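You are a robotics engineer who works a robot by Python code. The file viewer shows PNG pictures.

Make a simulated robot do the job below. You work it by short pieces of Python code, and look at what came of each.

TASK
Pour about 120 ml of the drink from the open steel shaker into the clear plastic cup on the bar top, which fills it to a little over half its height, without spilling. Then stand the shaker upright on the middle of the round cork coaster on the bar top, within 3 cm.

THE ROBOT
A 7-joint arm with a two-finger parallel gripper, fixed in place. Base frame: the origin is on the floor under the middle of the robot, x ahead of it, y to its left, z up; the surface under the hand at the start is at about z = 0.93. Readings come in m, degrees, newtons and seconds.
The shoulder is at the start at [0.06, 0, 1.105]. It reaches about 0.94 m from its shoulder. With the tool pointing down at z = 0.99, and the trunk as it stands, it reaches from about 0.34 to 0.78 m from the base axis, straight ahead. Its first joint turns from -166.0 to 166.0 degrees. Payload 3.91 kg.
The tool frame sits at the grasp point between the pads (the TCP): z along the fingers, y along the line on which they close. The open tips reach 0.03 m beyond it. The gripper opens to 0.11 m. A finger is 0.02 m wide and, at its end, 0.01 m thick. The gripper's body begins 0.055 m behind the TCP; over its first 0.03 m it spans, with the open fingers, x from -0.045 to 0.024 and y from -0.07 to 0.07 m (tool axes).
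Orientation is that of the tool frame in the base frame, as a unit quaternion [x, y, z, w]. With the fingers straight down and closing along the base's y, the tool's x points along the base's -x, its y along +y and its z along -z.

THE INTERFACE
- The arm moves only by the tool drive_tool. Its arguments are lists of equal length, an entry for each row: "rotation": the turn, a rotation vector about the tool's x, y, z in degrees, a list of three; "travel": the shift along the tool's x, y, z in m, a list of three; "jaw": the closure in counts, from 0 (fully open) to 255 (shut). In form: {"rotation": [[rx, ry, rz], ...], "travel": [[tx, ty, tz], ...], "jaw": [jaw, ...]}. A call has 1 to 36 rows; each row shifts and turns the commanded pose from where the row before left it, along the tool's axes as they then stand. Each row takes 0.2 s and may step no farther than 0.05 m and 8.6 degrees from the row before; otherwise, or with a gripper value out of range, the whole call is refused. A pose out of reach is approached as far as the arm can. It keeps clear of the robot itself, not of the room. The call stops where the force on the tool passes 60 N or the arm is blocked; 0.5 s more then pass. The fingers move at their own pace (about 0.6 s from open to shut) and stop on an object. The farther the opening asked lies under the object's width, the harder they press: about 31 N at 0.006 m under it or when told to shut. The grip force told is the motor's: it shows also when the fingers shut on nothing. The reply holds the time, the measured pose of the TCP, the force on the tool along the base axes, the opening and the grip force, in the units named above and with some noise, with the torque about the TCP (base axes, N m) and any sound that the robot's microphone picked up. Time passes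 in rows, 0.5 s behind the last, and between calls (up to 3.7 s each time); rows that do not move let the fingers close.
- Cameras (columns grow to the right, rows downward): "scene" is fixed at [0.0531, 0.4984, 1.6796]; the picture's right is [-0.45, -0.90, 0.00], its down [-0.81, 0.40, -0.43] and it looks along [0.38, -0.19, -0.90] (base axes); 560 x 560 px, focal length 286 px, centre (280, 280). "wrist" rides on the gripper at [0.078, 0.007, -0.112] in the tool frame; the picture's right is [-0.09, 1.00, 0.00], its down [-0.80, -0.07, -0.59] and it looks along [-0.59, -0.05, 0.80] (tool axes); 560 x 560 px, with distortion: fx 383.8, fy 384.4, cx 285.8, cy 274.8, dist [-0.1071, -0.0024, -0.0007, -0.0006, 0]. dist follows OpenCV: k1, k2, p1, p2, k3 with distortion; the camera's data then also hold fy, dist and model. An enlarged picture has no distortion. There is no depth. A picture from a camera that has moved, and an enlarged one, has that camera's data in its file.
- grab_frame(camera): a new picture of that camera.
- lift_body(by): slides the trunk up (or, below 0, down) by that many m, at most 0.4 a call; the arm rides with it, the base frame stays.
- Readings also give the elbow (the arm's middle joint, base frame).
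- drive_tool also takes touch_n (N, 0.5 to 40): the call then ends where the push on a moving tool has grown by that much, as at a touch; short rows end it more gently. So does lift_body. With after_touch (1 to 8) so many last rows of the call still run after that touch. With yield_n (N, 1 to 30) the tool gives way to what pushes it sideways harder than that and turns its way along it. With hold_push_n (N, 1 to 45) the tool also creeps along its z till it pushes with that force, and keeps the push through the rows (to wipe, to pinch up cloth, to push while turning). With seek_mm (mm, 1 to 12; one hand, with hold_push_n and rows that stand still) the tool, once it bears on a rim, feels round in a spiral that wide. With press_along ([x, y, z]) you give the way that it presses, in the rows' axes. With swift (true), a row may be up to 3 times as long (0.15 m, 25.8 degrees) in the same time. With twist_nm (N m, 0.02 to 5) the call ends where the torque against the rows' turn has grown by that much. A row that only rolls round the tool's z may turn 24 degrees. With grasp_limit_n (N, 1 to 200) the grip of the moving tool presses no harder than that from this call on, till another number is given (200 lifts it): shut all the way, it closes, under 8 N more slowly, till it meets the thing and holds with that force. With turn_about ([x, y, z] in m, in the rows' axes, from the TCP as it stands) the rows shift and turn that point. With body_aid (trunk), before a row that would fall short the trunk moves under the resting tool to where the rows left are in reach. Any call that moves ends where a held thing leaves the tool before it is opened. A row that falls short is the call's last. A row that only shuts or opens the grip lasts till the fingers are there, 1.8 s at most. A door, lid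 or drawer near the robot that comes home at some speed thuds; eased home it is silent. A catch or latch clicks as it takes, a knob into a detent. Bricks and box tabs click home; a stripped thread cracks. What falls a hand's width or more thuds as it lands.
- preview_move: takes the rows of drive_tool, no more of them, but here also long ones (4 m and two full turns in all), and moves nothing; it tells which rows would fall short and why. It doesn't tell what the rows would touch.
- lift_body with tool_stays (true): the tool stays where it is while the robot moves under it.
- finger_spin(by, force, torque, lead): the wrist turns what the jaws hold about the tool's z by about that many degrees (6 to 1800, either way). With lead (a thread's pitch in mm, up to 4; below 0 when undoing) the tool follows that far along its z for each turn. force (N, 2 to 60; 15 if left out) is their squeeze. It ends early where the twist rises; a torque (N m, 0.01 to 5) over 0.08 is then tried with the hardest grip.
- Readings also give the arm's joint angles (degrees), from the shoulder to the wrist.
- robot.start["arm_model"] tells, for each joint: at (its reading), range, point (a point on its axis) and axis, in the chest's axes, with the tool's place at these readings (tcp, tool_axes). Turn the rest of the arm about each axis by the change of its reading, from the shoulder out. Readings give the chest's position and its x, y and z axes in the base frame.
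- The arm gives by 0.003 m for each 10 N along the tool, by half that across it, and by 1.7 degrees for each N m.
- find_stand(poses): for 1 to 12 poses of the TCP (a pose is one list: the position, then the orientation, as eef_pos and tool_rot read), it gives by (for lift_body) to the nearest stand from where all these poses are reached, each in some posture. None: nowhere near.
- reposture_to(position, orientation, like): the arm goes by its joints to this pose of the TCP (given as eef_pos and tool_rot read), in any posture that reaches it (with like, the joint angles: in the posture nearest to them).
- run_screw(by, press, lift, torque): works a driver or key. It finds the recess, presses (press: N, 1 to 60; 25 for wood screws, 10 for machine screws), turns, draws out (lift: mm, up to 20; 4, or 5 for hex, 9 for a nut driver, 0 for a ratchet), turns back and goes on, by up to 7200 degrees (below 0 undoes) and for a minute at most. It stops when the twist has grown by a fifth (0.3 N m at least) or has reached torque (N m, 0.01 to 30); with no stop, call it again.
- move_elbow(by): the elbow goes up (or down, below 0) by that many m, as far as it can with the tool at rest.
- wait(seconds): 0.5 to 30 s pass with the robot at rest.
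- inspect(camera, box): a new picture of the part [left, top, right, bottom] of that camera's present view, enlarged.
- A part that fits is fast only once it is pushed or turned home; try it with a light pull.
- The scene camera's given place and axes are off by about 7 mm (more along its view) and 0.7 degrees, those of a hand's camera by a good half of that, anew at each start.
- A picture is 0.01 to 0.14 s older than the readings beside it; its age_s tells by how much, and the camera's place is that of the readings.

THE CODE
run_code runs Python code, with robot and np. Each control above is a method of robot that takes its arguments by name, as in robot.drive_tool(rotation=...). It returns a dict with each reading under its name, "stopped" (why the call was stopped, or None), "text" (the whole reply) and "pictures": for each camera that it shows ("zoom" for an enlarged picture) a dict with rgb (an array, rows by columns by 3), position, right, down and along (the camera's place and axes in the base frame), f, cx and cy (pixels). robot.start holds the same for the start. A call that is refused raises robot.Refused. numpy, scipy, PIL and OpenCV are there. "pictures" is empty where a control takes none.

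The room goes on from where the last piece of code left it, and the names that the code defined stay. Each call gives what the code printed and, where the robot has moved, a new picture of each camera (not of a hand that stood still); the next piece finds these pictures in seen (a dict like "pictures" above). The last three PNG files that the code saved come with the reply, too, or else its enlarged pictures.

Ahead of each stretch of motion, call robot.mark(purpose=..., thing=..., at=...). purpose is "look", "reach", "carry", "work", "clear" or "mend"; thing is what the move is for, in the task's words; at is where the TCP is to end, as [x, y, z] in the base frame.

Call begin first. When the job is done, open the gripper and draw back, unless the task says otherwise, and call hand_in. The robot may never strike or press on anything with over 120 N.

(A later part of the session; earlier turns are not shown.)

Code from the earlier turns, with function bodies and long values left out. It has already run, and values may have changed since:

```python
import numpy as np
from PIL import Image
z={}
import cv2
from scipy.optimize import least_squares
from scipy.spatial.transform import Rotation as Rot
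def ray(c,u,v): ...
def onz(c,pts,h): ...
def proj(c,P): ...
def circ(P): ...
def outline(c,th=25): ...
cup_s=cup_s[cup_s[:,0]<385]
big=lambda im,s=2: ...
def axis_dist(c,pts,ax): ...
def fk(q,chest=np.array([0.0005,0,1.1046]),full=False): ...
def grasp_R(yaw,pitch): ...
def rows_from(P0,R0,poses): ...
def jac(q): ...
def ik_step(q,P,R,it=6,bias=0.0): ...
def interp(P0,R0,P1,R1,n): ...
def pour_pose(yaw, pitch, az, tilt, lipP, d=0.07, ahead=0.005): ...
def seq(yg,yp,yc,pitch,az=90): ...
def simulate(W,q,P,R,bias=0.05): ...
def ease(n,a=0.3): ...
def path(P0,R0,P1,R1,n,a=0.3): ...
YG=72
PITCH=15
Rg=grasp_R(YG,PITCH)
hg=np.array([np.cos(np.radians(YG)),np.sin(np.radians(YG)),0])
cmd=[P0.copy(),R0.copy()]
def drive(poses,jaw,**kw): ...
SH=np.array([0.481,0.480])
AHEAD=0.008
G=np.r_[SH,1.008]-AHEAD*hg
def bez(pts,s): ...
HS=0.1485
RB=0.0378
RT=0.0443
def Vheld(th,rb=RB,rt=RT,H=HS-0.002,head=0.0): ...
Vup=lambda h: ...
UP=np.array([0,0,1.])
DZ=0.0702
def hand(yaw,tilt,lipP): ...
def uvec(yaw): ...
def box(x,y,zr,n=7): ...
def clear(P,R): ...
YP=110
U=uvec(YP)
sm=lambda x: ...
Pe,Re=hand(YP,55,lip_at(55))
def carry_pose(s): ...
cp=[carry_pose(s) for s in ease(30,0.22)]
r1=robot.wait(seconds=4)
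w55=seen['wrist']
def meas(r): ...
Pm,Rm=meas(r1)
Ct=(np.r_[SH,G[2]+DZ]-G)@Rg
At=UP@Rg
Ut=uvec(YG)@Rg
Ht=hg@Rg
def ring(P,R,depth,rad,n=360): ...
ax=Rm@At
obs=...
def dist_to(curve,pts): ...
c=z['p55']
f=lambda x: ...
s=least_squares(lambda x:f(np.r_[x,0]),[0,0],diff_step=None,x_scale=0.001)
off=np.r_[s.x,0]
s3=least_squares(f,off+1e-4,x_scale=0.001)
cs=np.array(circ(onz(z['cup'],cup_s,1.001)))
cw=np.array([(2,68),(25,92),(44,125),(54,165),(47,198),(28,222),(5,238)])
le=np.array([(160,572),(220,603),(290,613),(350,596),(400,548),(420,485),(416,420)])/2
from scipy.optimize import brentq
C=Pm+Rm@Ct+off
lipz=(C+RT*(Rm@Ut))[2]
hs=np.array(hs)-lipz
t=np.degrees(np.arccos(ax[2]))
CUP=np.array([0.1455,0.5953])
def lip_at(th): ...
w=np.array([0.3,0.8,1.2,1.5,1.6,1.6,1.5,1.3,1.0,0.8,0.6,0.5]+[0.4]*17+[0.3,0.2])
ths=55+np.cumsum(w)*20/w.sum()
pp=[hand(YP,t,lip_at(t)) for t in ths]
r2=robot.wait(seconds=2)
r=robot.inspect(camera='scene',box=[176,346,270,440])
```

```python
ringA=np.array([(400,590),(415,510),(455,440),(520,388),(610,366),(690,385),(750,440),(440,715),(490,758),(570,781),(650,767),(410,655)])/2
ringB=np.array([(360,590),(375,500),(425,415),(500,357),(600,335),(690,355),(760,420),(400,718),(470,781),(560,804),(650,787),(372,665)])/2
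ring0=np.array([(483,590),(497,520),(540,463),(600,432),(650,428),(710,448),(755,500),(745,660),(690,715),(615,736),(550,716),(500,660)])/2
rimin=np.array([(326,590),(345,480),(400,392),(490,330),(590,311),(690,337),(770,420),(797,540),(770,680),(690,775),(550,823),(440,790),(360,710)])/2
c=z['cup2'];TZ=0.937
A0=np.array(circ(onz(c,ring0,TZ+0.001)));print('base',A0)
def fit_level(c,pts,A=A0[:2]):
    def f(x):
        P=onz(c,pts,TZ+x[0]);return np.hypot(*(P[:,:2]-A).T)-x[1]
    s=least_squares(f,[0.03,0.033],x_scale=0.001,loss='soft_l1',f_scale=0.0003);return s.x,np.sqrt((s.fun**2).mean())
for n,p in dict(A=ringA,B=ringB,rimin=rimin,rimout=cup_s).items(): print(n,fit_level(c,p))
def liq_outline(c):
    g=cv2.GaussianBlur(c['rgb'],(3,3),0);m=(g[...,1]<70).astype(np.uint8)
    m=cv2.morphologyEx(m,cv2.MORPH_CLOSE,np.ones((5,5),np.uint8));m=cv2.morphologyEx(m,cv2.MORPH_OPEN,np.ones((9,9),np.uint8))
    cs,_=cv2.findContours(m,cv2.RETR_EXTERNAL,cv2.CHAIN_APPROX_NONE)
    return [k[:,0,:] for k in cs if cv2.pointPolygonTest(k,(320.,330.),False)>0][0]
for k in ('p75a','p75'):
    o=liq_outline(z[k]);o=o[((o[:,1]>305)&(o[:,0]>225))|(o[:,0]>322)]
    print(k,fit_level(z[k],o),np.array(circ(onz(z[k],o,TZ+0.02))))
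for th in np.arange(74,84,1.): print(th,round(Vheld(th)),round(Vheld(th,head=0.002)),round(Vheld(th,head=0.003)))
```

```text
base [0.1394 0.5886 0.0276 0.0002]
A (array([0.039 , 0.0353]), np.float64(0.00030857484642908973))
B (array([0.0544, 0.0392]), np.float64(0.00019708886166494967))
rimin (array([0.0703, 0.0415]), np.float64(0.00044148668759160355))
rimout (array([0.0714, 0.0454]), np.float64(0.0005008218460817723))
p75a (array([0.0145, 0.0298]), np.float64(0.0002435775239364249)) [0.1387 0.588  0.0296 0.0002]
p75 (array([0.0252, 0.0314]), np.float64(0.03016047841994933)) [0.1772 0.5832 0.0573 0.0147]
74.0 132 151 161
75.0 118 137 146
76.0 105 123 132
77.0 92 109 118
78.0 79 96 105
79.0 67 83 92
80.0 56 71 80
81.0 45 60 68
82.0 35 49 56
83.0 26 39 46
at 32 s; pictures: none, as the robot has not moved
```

```python
def level(c,show=None):
    # radial edge search round the cup, skipping the side under the shaker
    g=cv2.GaussianBlur(c['rgb'],(3,3),0)[...,1].astype(np.float32);pts=[]
    for a in np.radians(np.r_[np.arange(75,165,3),np.arange(-125,-35,3)]):
        rr=np.arange(0.026,0.042,0.00005);P=np.c_[A0[0]+rr*np.cos(a),A0[1]+rr*np.sin(a),np.full(len(rr),TZ+0.03)]
        uv=proj(c,P).astype(np.float32);v=cv2.remap(g,uv[None,:,0],uv[None,:,1],cv2.INTER_LINEAR)[0]
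        i=np.where(v<65)[0]
        if len(i) and i[-1]<len(rr)-5: pts.append(uv[i[-1]])
    pts=np.array(pts)
    if show:
        im=big(c['rgb']).copy()
        for p in pts: cv2.circle(im,(int(p[0]*2+.5),int(p[1]*2+.5)),2,(0,255,0),-1)
        Image.fromarray(im).save(show)
    return fit_level(c,pts)
man=np.array([(473,630),(478,585),(600,456),(650,451),(700,462),(750,498),(780,550),(790,610),(778,680),(740,748),(690,783),(620,799),(560,785),(510,743),(483,690)])/2
print(fit_level(z['p75'],man),level(z['p75'],'a.png'))
rc=lambda h,r0=0.0268:r0+0.21*h
Vc=lambda h,r0=0.0268,h0=0.0015:np.pi*(h-h0)/3*(rc(h0,r0)**2+rc(h0,r0)*rc(h,r0)+rc(h,r0)**2)*1e6
for h in (0.0145,0.02,0.022,0.024,0.035,0.037,0.039,0.041,0.043): print(h,round(rc(h),4),round(Vc(h)))
```

```text
(array([0.0205, 0.0313]), np.float64(0.0004146833118577892)) (array([0.0233, 0.0312]), np.float64(0.00028669858845078945))
0.0145 0.0298 33
0.02 0.031 49
0.022 0.0314 55
0.024 0.0318 62
0.035 0.0341 99
0.037 0.0346 107
0.039 0.035 114
0.041 0.0354 122
0.043 0.0358 130
at 32 s; pictures: a.png
```

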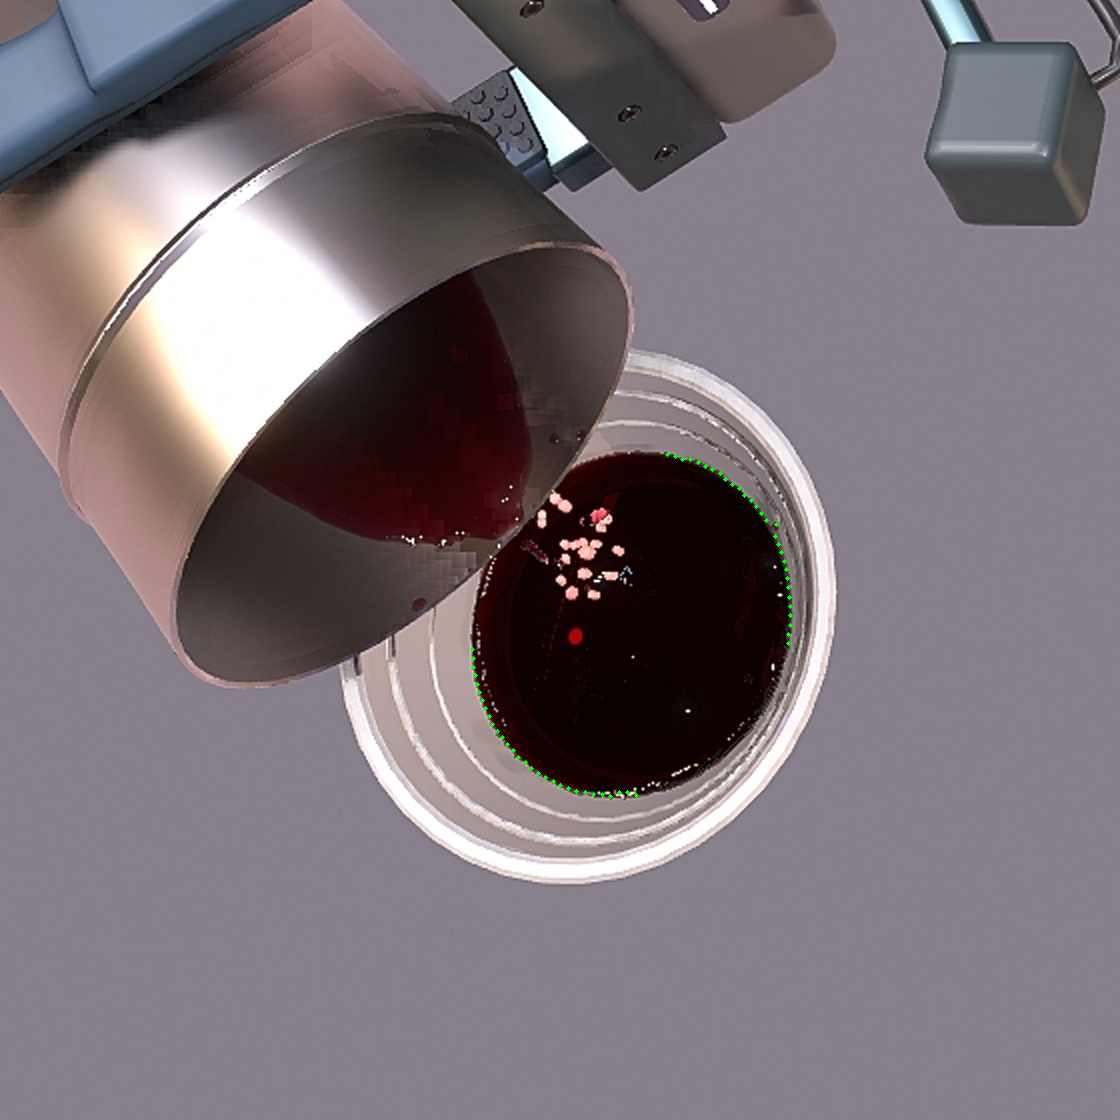

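```python
ths=75+4.3*ease(13,0.2)
pp=[hand(YP,t,lip_at(t)) for t in ths]
robot.mark(purpose='work',thing='pour the drink from the shaker into the clear plastic cup',at=pp[-1][0].tolist())
r_79=drive(pp,255)
r3=robot.wait(seconds=2);print(r3['mean force'])
r=robot.inspect(camera='scene',box=[176,346,270,440]);z['p79']=r['pictures']['zoom']
lv=level(z['p79'],'a.png');print(lv,Vc(lv[0][0]))
```

```text
clock: 35.8
eef_pos: [0.2365, 0.6182, 1.0531]
tool_rot: [0.032, 0.724, 0.683, -0.092]
force: [-0.4, 0.2, -3.7]
ft_torque: [-0.06, 0.01, -0.01]
width: 0.085
grip_force: 31.0
joint angles: [-87.4, 45.0, -28.1, 114.6, 151.3, 75.3, -51.3]
elbow: [0.0941, 0.2928, 1.3514]
joints allow a turn about the tool's z of: [320.0, -150.0]
trunk travel left (down, up): [-0.55, 0.06]
chest position: [0.0007, 0.0001, 1.1054]
chest axes: [[1.0, 0.0, 0.0], [0.0, 1.0, -0.0005], [0.0, 0.0005, 1.0]]
pose err [ 0.0015 -0.0012 -0.0004] [-0.1121 -0.1517 -0.1016]
[-0.08, -0.06, -2.89]
(array([0.0399, 0.0342]), np.float64(0.00024235373608973498)) 117.84216588105296
at 39 s; pictures: scene, wrist, a.png
```

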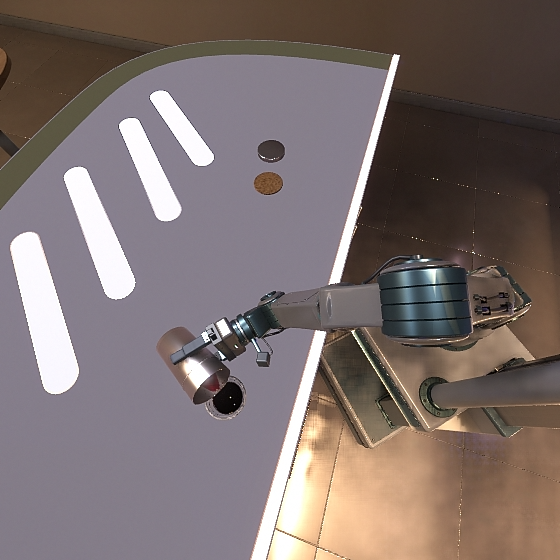

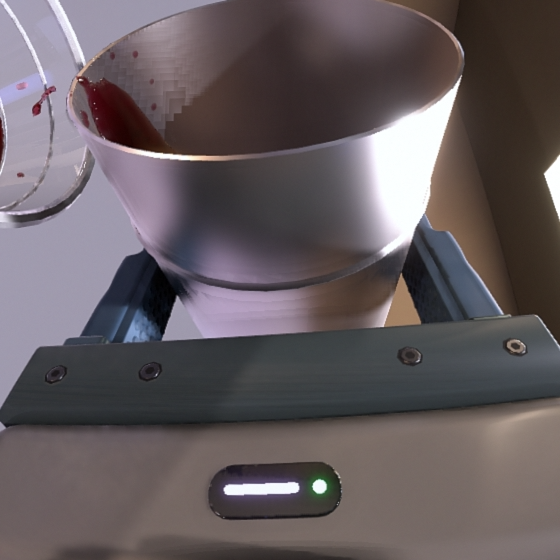

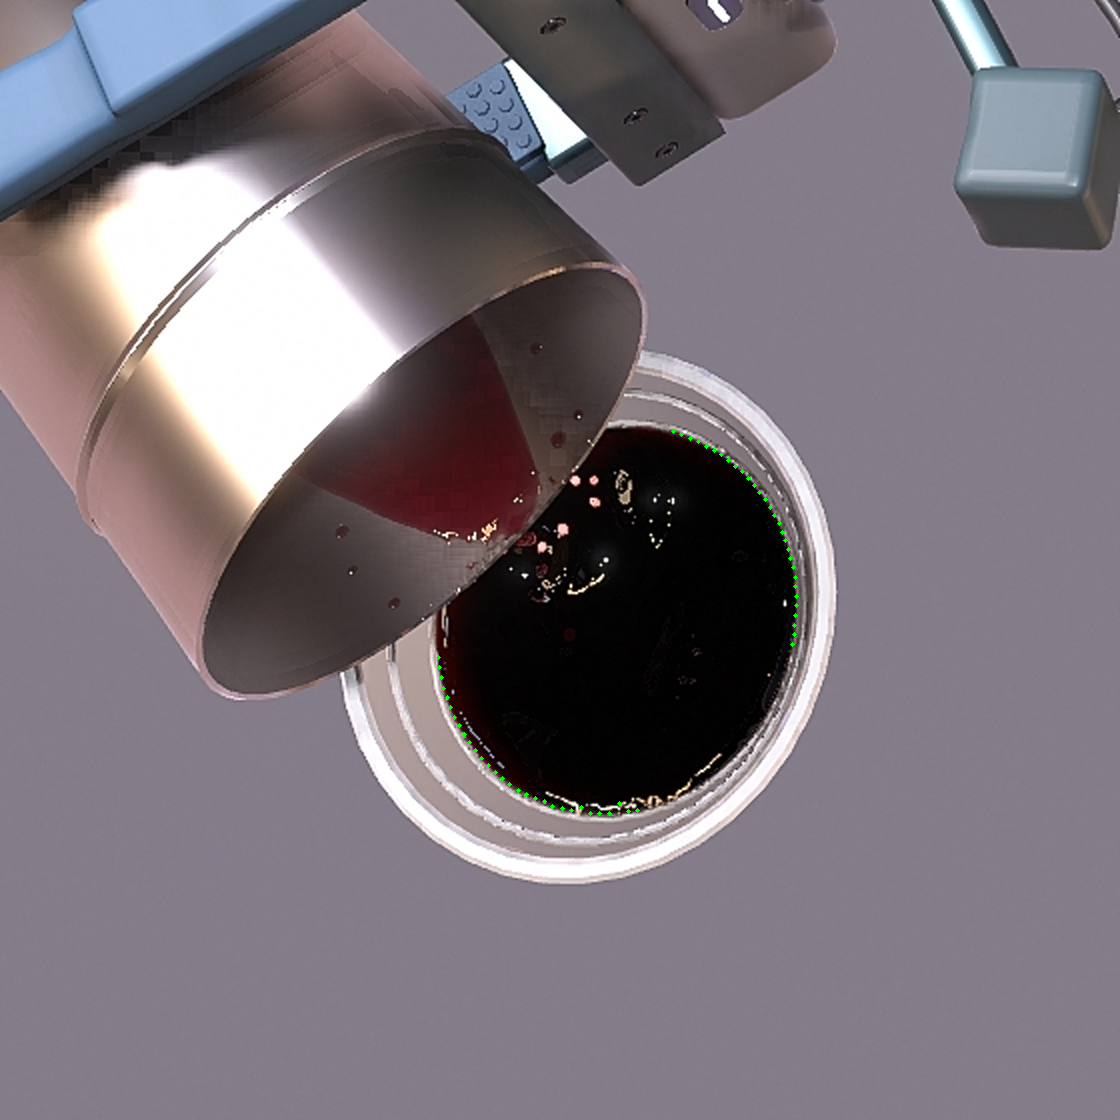

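```python
r4=robot.wait(seconds=3);print(r4['clock'],r4['mean force'])
r=robot.inspect(camera='scene',box=[176,346,270,440]);z['p79b']=r['pictures']['zoom']
lv=level(z['p79b']);print(lv,Vc(lv[0][0]))
Image.fromarray(big(z['p79b']['rgb'])).save('a.png')
h,rr=lv[0];print('with fitted radius',np.pi*(h-0.0015)/3*(0.0271**2+0.0271*rr+rr*rr)*1e6)
Pm,Rm=meas(r4);print(np.degrees(np.arccos((Rm@At)[2])))
```

```text
46.4 [0.11, 0.06, -2.8]
(array([0.0412, 0.0345]), np.float64(0.00016705055218335465)) 122.93505037626275
with fitted radius 118.96578338547725
79.25097432053626
at 47 s; pictures: scene, wrist, a.png
```

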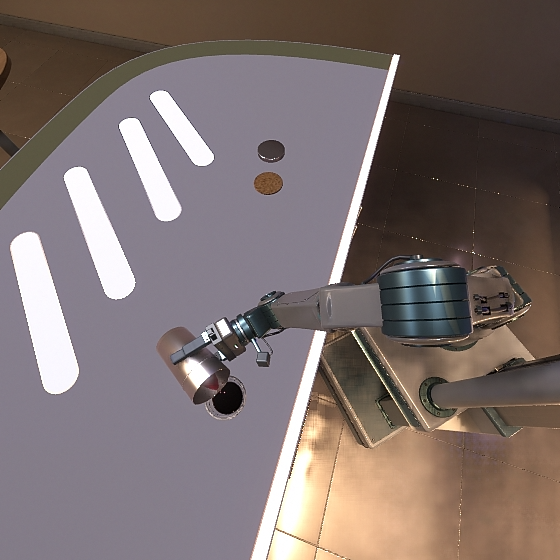

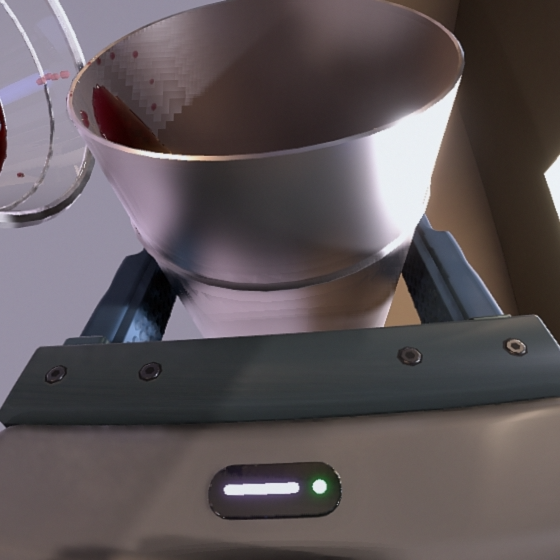

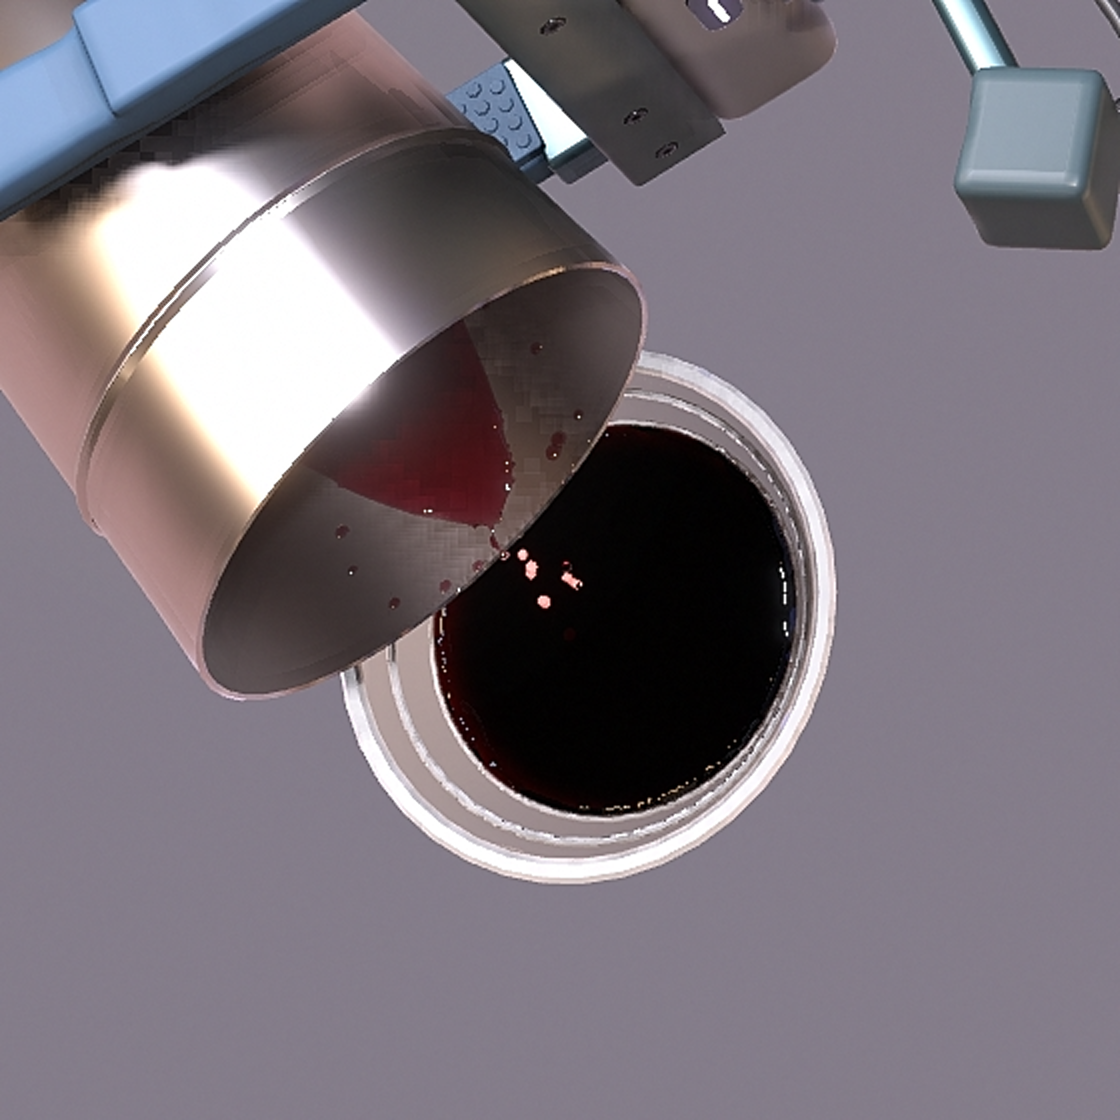

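```python
ths=79.3-(79.3-60)*ease(8,0.4)
pb=[hand(YP,t,lip_at(t)) for t in ths]
CO=np.array([0.721,0.218]);YC=45
hc=np.array([np.cos(np.radians(YC)),np.sin(np.radians(YC)),0]);Rc=grasp_R(YC,PITCH)
Pb=pb[-1][0];Pover=np.r_[CO,G[2]+0.005+0.02]-AHEAD*hc
def back_pose(s):
    yaw=YP+(YC-YP)*sm((s-0.05)/0.87);tilt=60*(1-sm(s/0.5))
    R=hand(yaw,tilt,np.zeros(3))[1]
    return bez([Pb,Pb+[0.09,0.0,0.03],np.array([0.52,0.45,1.065]),Pover+[-0.02,0.025,0.045],Pover],s),R
cp=[back_pose(s) for s in ease(32,0.25)]
cl=np.array([clear(*c) for c in pb+cp]);print(cl.min(0),cl[:18].T)
q=np.array(r4['joint angles']);Q=[]
for P,R in pb+cp:
    q,e,er=ik_step(q,P,R,3,0.02);Q.append(q)
print(np.round(np.min(Q,0)),np.round(np.max(Q,0)))
rot,tr=rows_from(*pb[-1],cp);print(np.linalg.norm(rot,axis=1).max(),np.linalg.norm(tr,axis=1).max())
rot,tr=rows_from(*cmd,pb[3::4]+cp)
pv=robot.preview_move(rotation=rot,travel=tr,jaw=[255]*len(rot))['text'];print(pv)
if pv.startswith('every row') and cl[:,0].min()>10 and cl[:,2].min()>10 and cl[:,1].min()>15:
    robot.mark(purpose='work',thing='end the pour: tip the shaker back over the cup',at=Pb.tolist())
    r_b=drive(pb,255)
    if r_b['stopped'] is None:
        robot.mark(purpose='carry',thing='the shaker, to the round cork coaster',at=(Pover-[0,0,0.02]).tolist())
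        r_o=drive(cp,255)
        r=robot.inspect(camera='scene',box=[215,115,325,225]);z['ov']=r['pictures']['zoom'];Image.fromarray(big(z['ov']['rgb'])).save('a.png')
        r=robot.inspect(camera='scene',box=[165,338,285,458]);z['cupf']=r['pictures']['zoom'];Image.fromarray(big(z['cupf']['rgb'])).save('b.png')
        lv=level(z['cupf']);print(lv,Vc(lv[0][0]))
```

```text
[14. 25. 19. 38.] [[ 15.  15.  14.  14.  16.  20.  22.  23.  23.  24.  26.  31.  39.  50.  67.  87. 112. 138.]
 [ 70.  66.  59.  52.  46.  43.  41.  41.  41.  42.  43.  44.  45.  46.  46.  45.  45.  46.]
 [ 23.  23.  22.  21.  19.  21.  22.  22.  22.  23.  26.  32.  42.  53.  67.  82. 100. 122.]
 [ 49.  47.  43.  40.  38.  38.  39.  39.  39.  39.  40.  42.  45.  49.  53.  59.  65.  72.]]
[-87.  37. -28. 102. 123.  59. -51.] [-28.  47. -19. 114. 151.  75.  40.]
8.227117094929971 0.0348049038144396
every row is in reach
clock: 53.5
eef_pos: [0.25, 0.6234, 1.0436]
tool_rot: [0.144, 0.738, 0.628, -0.201]
force: [-0.7, 0.2, -4.2]
ft_torque: [-0.03, 0.01, -0.03]
width: 0.0849
grip_force: 31.1
joint angles: [-81.8, 44.1, -23.6, 111.7, 144.3, 69.2, -32.3]
elbow: [0.1157, 0.283, 1.3562]
joints allow a turn about the tool's z of: [290.0, -180.0]
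trunk travel left (down, up): [-0.55, 0.06]
chest position: [0.0008, 0.0002, 1.1054]
chest axes: [[1.0, 0.0, -0.0001], [0.0, 1.0, -0.0006], [0.0001, 0.0006, 1.0]]
pose err [ 0.0009 -0.0011 -0.0003] [-0.0246 -0.3609 -0.182 ]
clock: 60.6
eef_pos: [0.7162, 0.2127, 1.0334]
tool_rot: [0.734, 0.302, 0.562, -0.232]
force: [-0.2, 0.5, -3.0]
ft_torque: [-0.02, 0.02, -0.01]
width: 0.0849
grip_force: 30.8
joint angles: [-31.7, 49.1, -32.8, 101.3, 135.7, 63.6, 42.7]
elbow: [0.3359, 0.1446, 1.33]
joints allow a turn about the tool's z of: [220.0, -250.0]
trunk travel left (down, up): [-0.55, 0.06]
chest position: [0.001, -0.0001, 1.1054]
chest axes: [[1.0, 0.0, -0.0003], [0.0, 1.0, -0.0003], [0.0003, 0.0003, 1.0]]
pose err [0.0009 0.0004 0.0004] [-0.0199  0.1116 -0.2216]
(array([0.0454, 0.0347]), np.float64(0.0003955767087623588)) 139.88043619122746
at 61 s; pictures: scene, wrist, a.png, b.png
```

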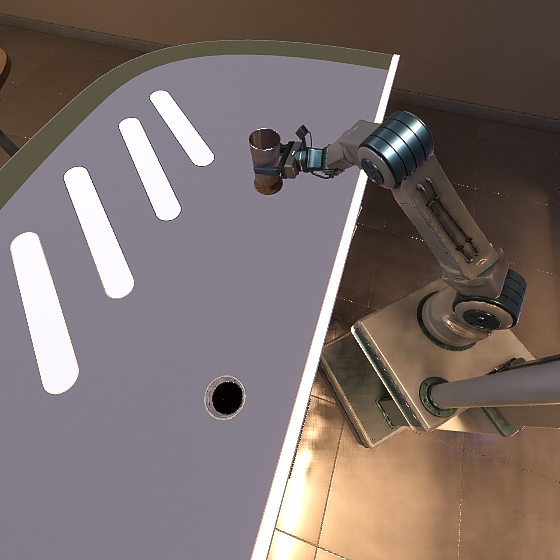

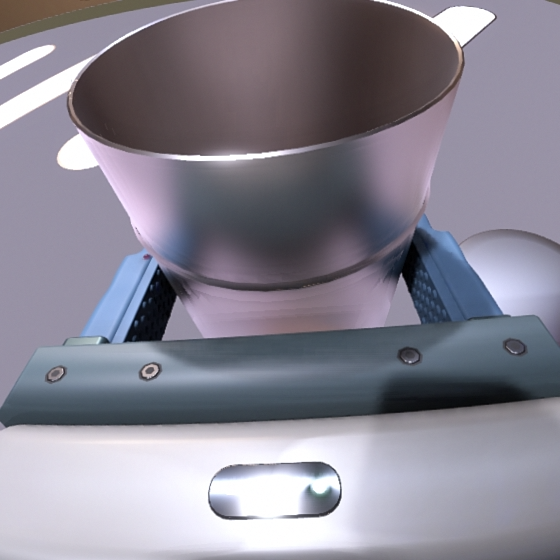

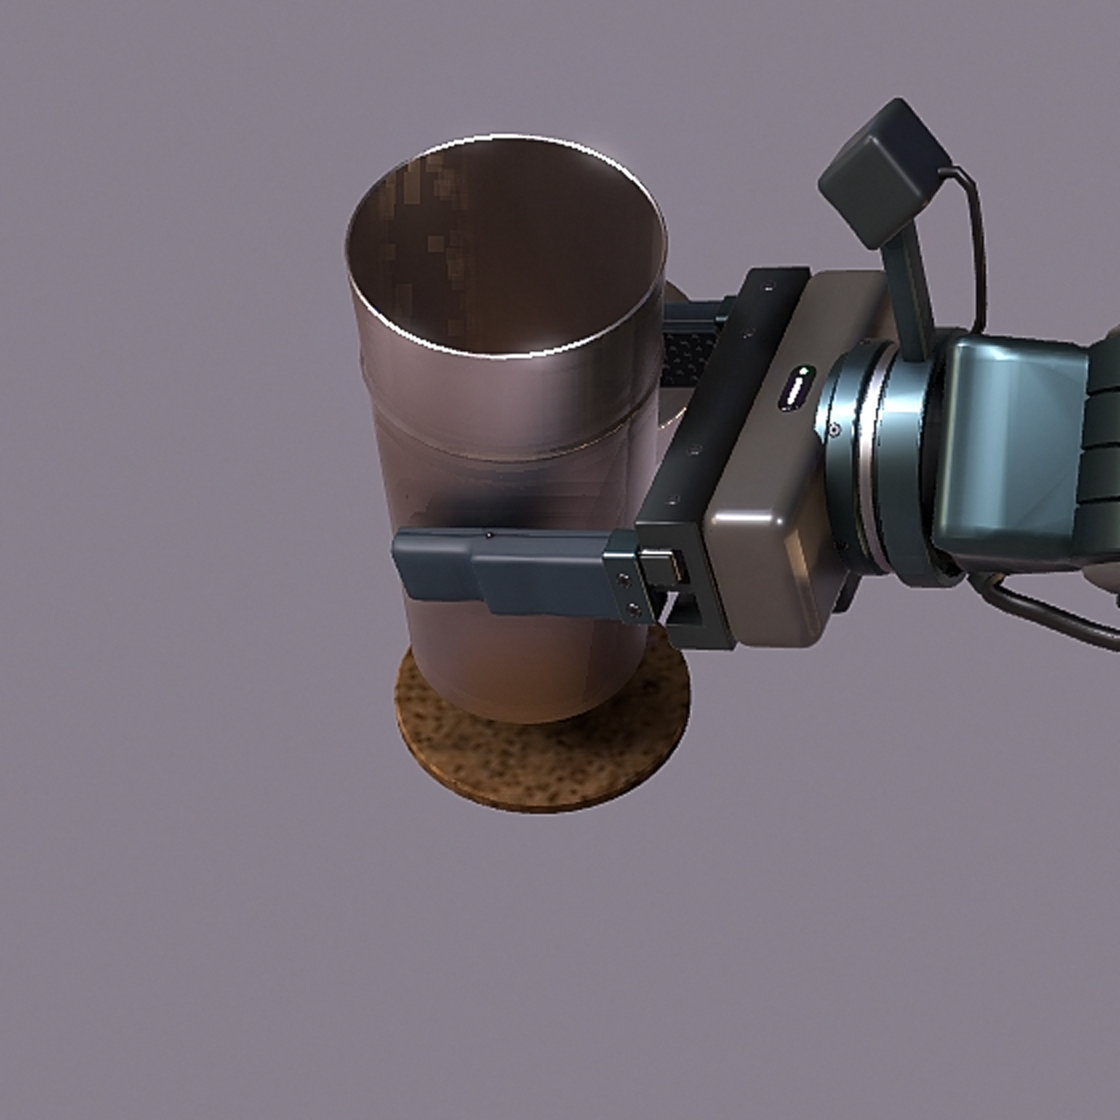

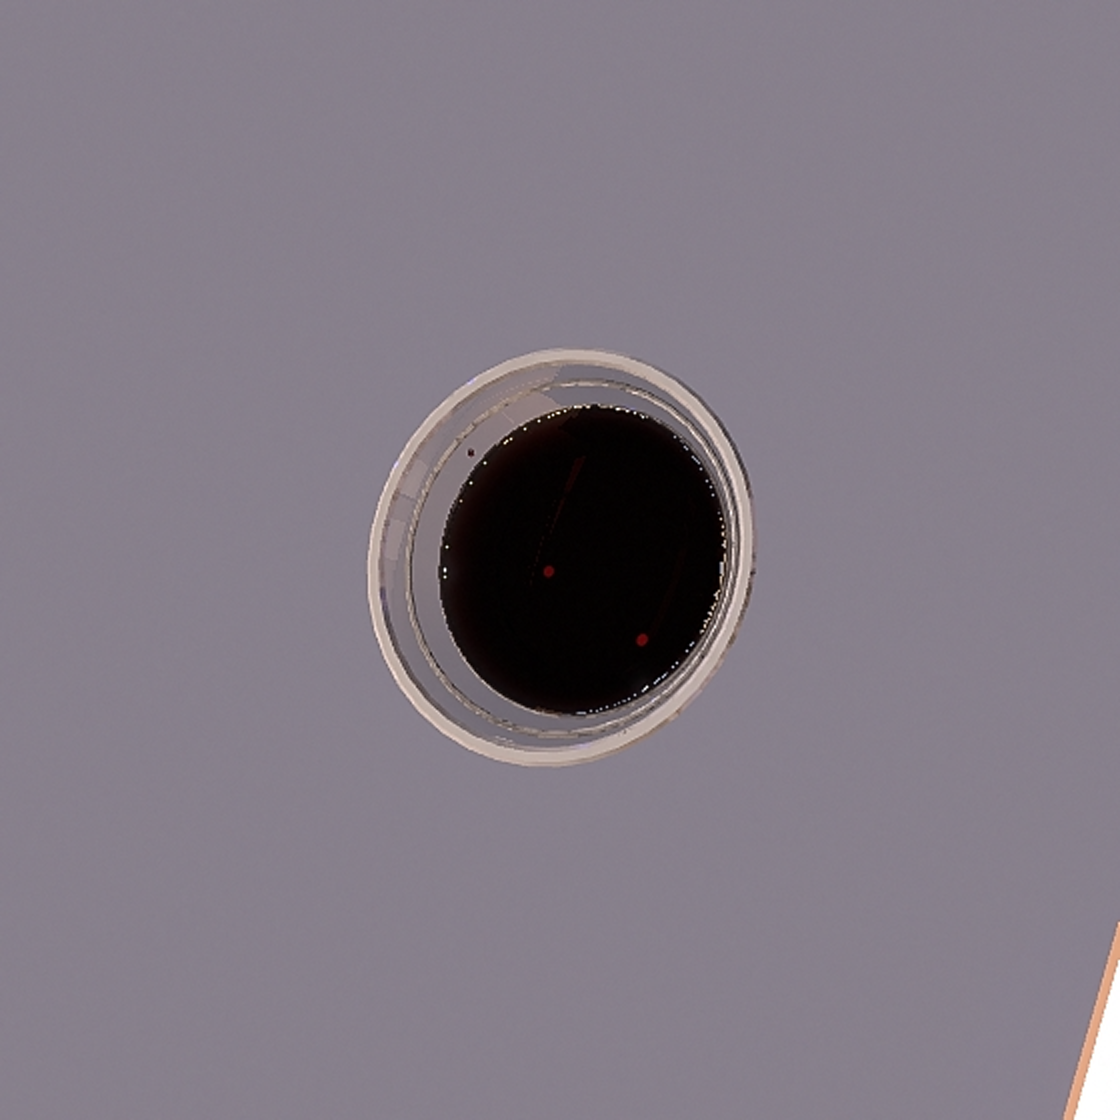

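```python
Pm,Rm=meas(r_o);Cz=(Pm+Rm@Ct)[2];print(Pm+Rm@Ct)
rs=np.array([(346,245),(365,195),(420,152),(500,134),(580,148),(640,188),(667,242),(645,300),(590,342),(510,358),(430,342),(370,300)])/2
cs2=np.array([(394,695),(405,738),(450,785),(540,807),(620,790),(675,742),(690,692),(412,645),(668,640)])/2
for dz in (0.0,0.008): print(np.array(circ(onz(z['ov'],rs,Cz+dz))),np.array(circ(onz(z['ov'],cs2,0.935+dz))))
r=robot.inspect(camera='scene',box=[176,346,270,440]);z['cupf2']=r['pictures']['zoom']
lv=level(z['cupf2'],'a.png');print(lv,Vc(lv[0][0]))
```

```text
[0.722  0.2184 1.1036]
[0.7256 0.2133 0.0458 0.0007] [0.7178 0.2129 0.0497 0.0003]
[0.7162 0.2173 0.0452 0.0007] [0.7106 0.2159 0.0491 0.0003]
(array([0.0444, 0.0348]), np.float64(0.00037021204259724043)) 135.6828815672796
at 61 s; pictures: a.png
```

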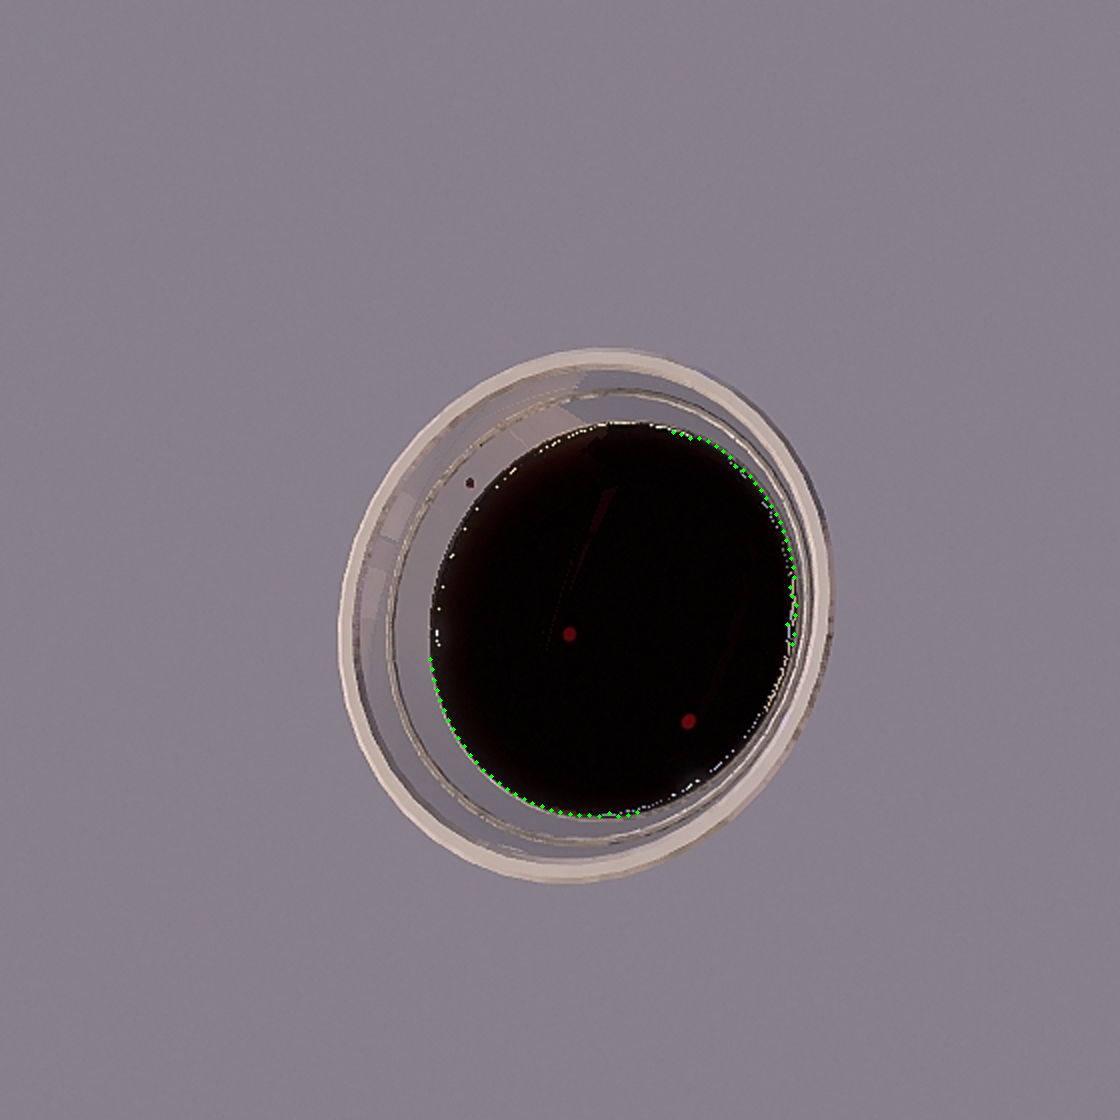

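```python
r5=robot.wait(seconds=2);print(r5['mean force'])
Ps=cmd[0].copy();Pset=Ps+[-0.005,-0.001,-0.020]
dzs=[0.002,0.006,0.010,0.0135,0.016,0.018,0.0195,0.021,0.0225,0.024,0.0255,0.027]
pp=[(Ps+np.array([-0.005,-0.001,0])*min(1,d/0.0135)-[0,0,d],Rc) for d in dzs]
robot.mark(purpose='carry',thing='the shaker, onto the middle of the round cork coaster',at=Pset.tolist())
r_s=drive(pp,255,touch_n=2.5)
```

```text
[-0.1, -0.13, -2.76]
clock: 65.0
eef_pos: [0.7116, 0.2092, 1.014]
tool_rot: [0.734, 0.304, 0.562, -0.233]
force: [0.6, 0.0, -2.8]
ft_torque: [-0.04, 0.02, -0.01]
width: 0.0849
grip_force: 31.1
joint angles: [-31.2, 50.7, -31.9, 102.3, 137.3, 65.0, 40.4]
elbow: [0.3396, 0.1436, 1.3177]
joints allow a turn about the tool's z of: [230.0, -250.0]
trunk travel left (down, up): [-0.551, 0.059]
chest position: [0.001, -0.0002, 1.1054]
chest axes: [[1.0, 0.0, -0.0002], [0.0, 1.0, -0.0002], [0.0002, 0.0002, 1.0]]
stopped in row 10: the force on the tool changed by as much as was asked; the commanded pose now lies on the row's line, as far along as the tool got
pose err [ 0.0013 -0.0021  0.008 ] [-0.0648  0.0929  0.0109]
at 65 s; pictures: scene, wrist
```

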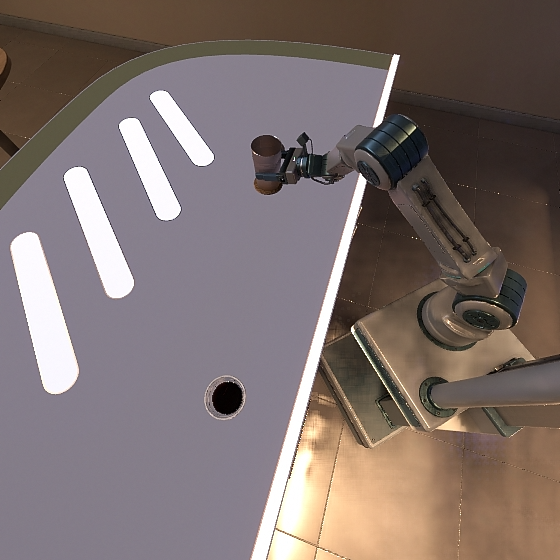

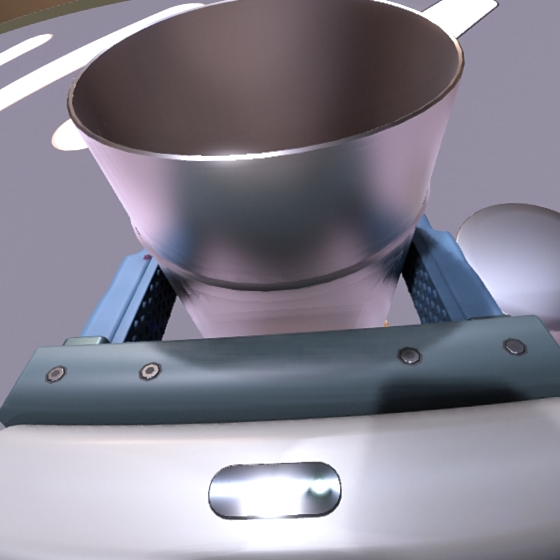

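```python
cmd[0]=np.r_[Pset[:2],1.014];cmd[1]=Rc
Pd=cmd[0]-[0,0,0.001]
r_d=drive([(Pd,Rc)]*4,255)
```

```text
clock: 65.9
eef_pos: [0.7115, 0.2091, 1.0139]
tool_rot: [0.734, 0.304, 0.561, -0.233]
force: [-0.3, -1.2, -0.2]
mean force: [-0.46, 0.18, -0.25]
ft_torque: [-0.09, -0.03, -0.01]
width: 0.0849
grip_force: 31.3
joint angles: [-31.1, 50.8, -31.8, 102.2, 137.3, 65.0, 40.3]
elbow: [0.3405, 0.1461, 1.32]
joints allow a turn about the tool's z of: [230.0, -250.0]
trunk travel left (down, up): [-0.551, 0.059]
chest position: [0.0008, -0.0002, 1.1054]
chest axes: [[1.0, -0.0001, -0.0001], [0.0001, 1.0, -0.0001], [0.0001, 0.0001, 1.0]]
pose err [ 0.0012 -0.0022  0.0009] [-0.0996  0.177   0.0376]
at 66 s; pictures: scene, wrist
```

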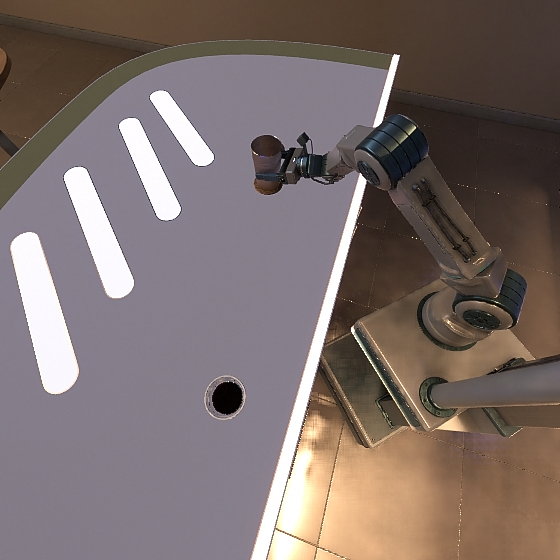

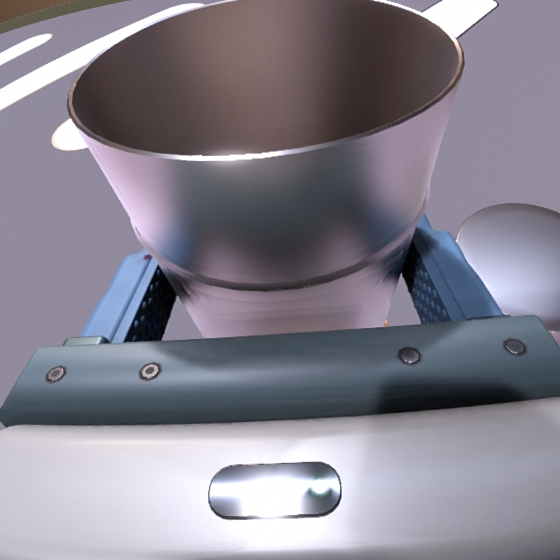

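```python
Pend=Pd-0.135*hc+[0,0,0.06]
pp=[(Pd,Rc)]*2+[(bez([Pd,Pd-0.08*hc+[0,0,0.015],Pend],s),Rc) for s in ease(11,0.4)]
rot,tr=rows_from(*cmd,pp);pv=robot.preview_move(rotation=rot,travel=tr,jaw=[0]*len(rot))['text'];print(pv)
if pv.startswith('every row'):
    robot.mark(purpose='clear',thing='the shaker on the coaster',at=Pend.tolist())
    r_e=drive(pp,0)
    r=robot.inspect(camera='scene',box=[215,115,325,225]);z['e']=r['pictures']['zoom'];Image.fromarray(big(z['e']['rgb'])).save('a.png')
    r=robot.inspect(camera='scene',box=[130,200,350,450]);Image.fromarray(big(r['pictures']['zoom']['rgb'])).save('b.png')
    r=robot.inspect(camera='scene',box=[176,346,270,440]);z['cupe']=r['pictures']['zoom']
    lv=level(z['cupe'],'c.png');print(lv,Vc(lv[0][0]))
```

```text
every row is in reach
clock: 69.0
eef_pos: [0.6159, 0.1127, 1.0734]
tool_rot: [0.734, 0.304, 0.561, -0.233]
force: [-0.1, 0.4, 0.0]
ft_torque: [0.02, 0.01, 0.0]
width: 0.1101
grip_force: 0.0
joint angles: [-28.1, 35.6, -38.3, 122.7, 125.9, 74.1, 35.9]
elbow: [0.2842, 0.0959, 1.3957]
joints allow a turn about the tool's z of: [140.0, -260.0]
trunk travel left (down, up): [-0.551, 0.059]
chest position: [0.0004, -0.0, 1.1072]
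chest axes: [[1.0, 0.0, -0.0001], [0.0, 1.0, -0.0001], [0.0001, 0.0001, 1.0]]
pose err [ 0.001  -0.0032  0.0004] [-0.0996  0.177   0.0376]
(array([0.0446, 0.0347]), np.float64(0.00035030229860532827)) 136.4945694829735
at 69 s; pictures: scene, wrist, a.png, b.png, c.png
```

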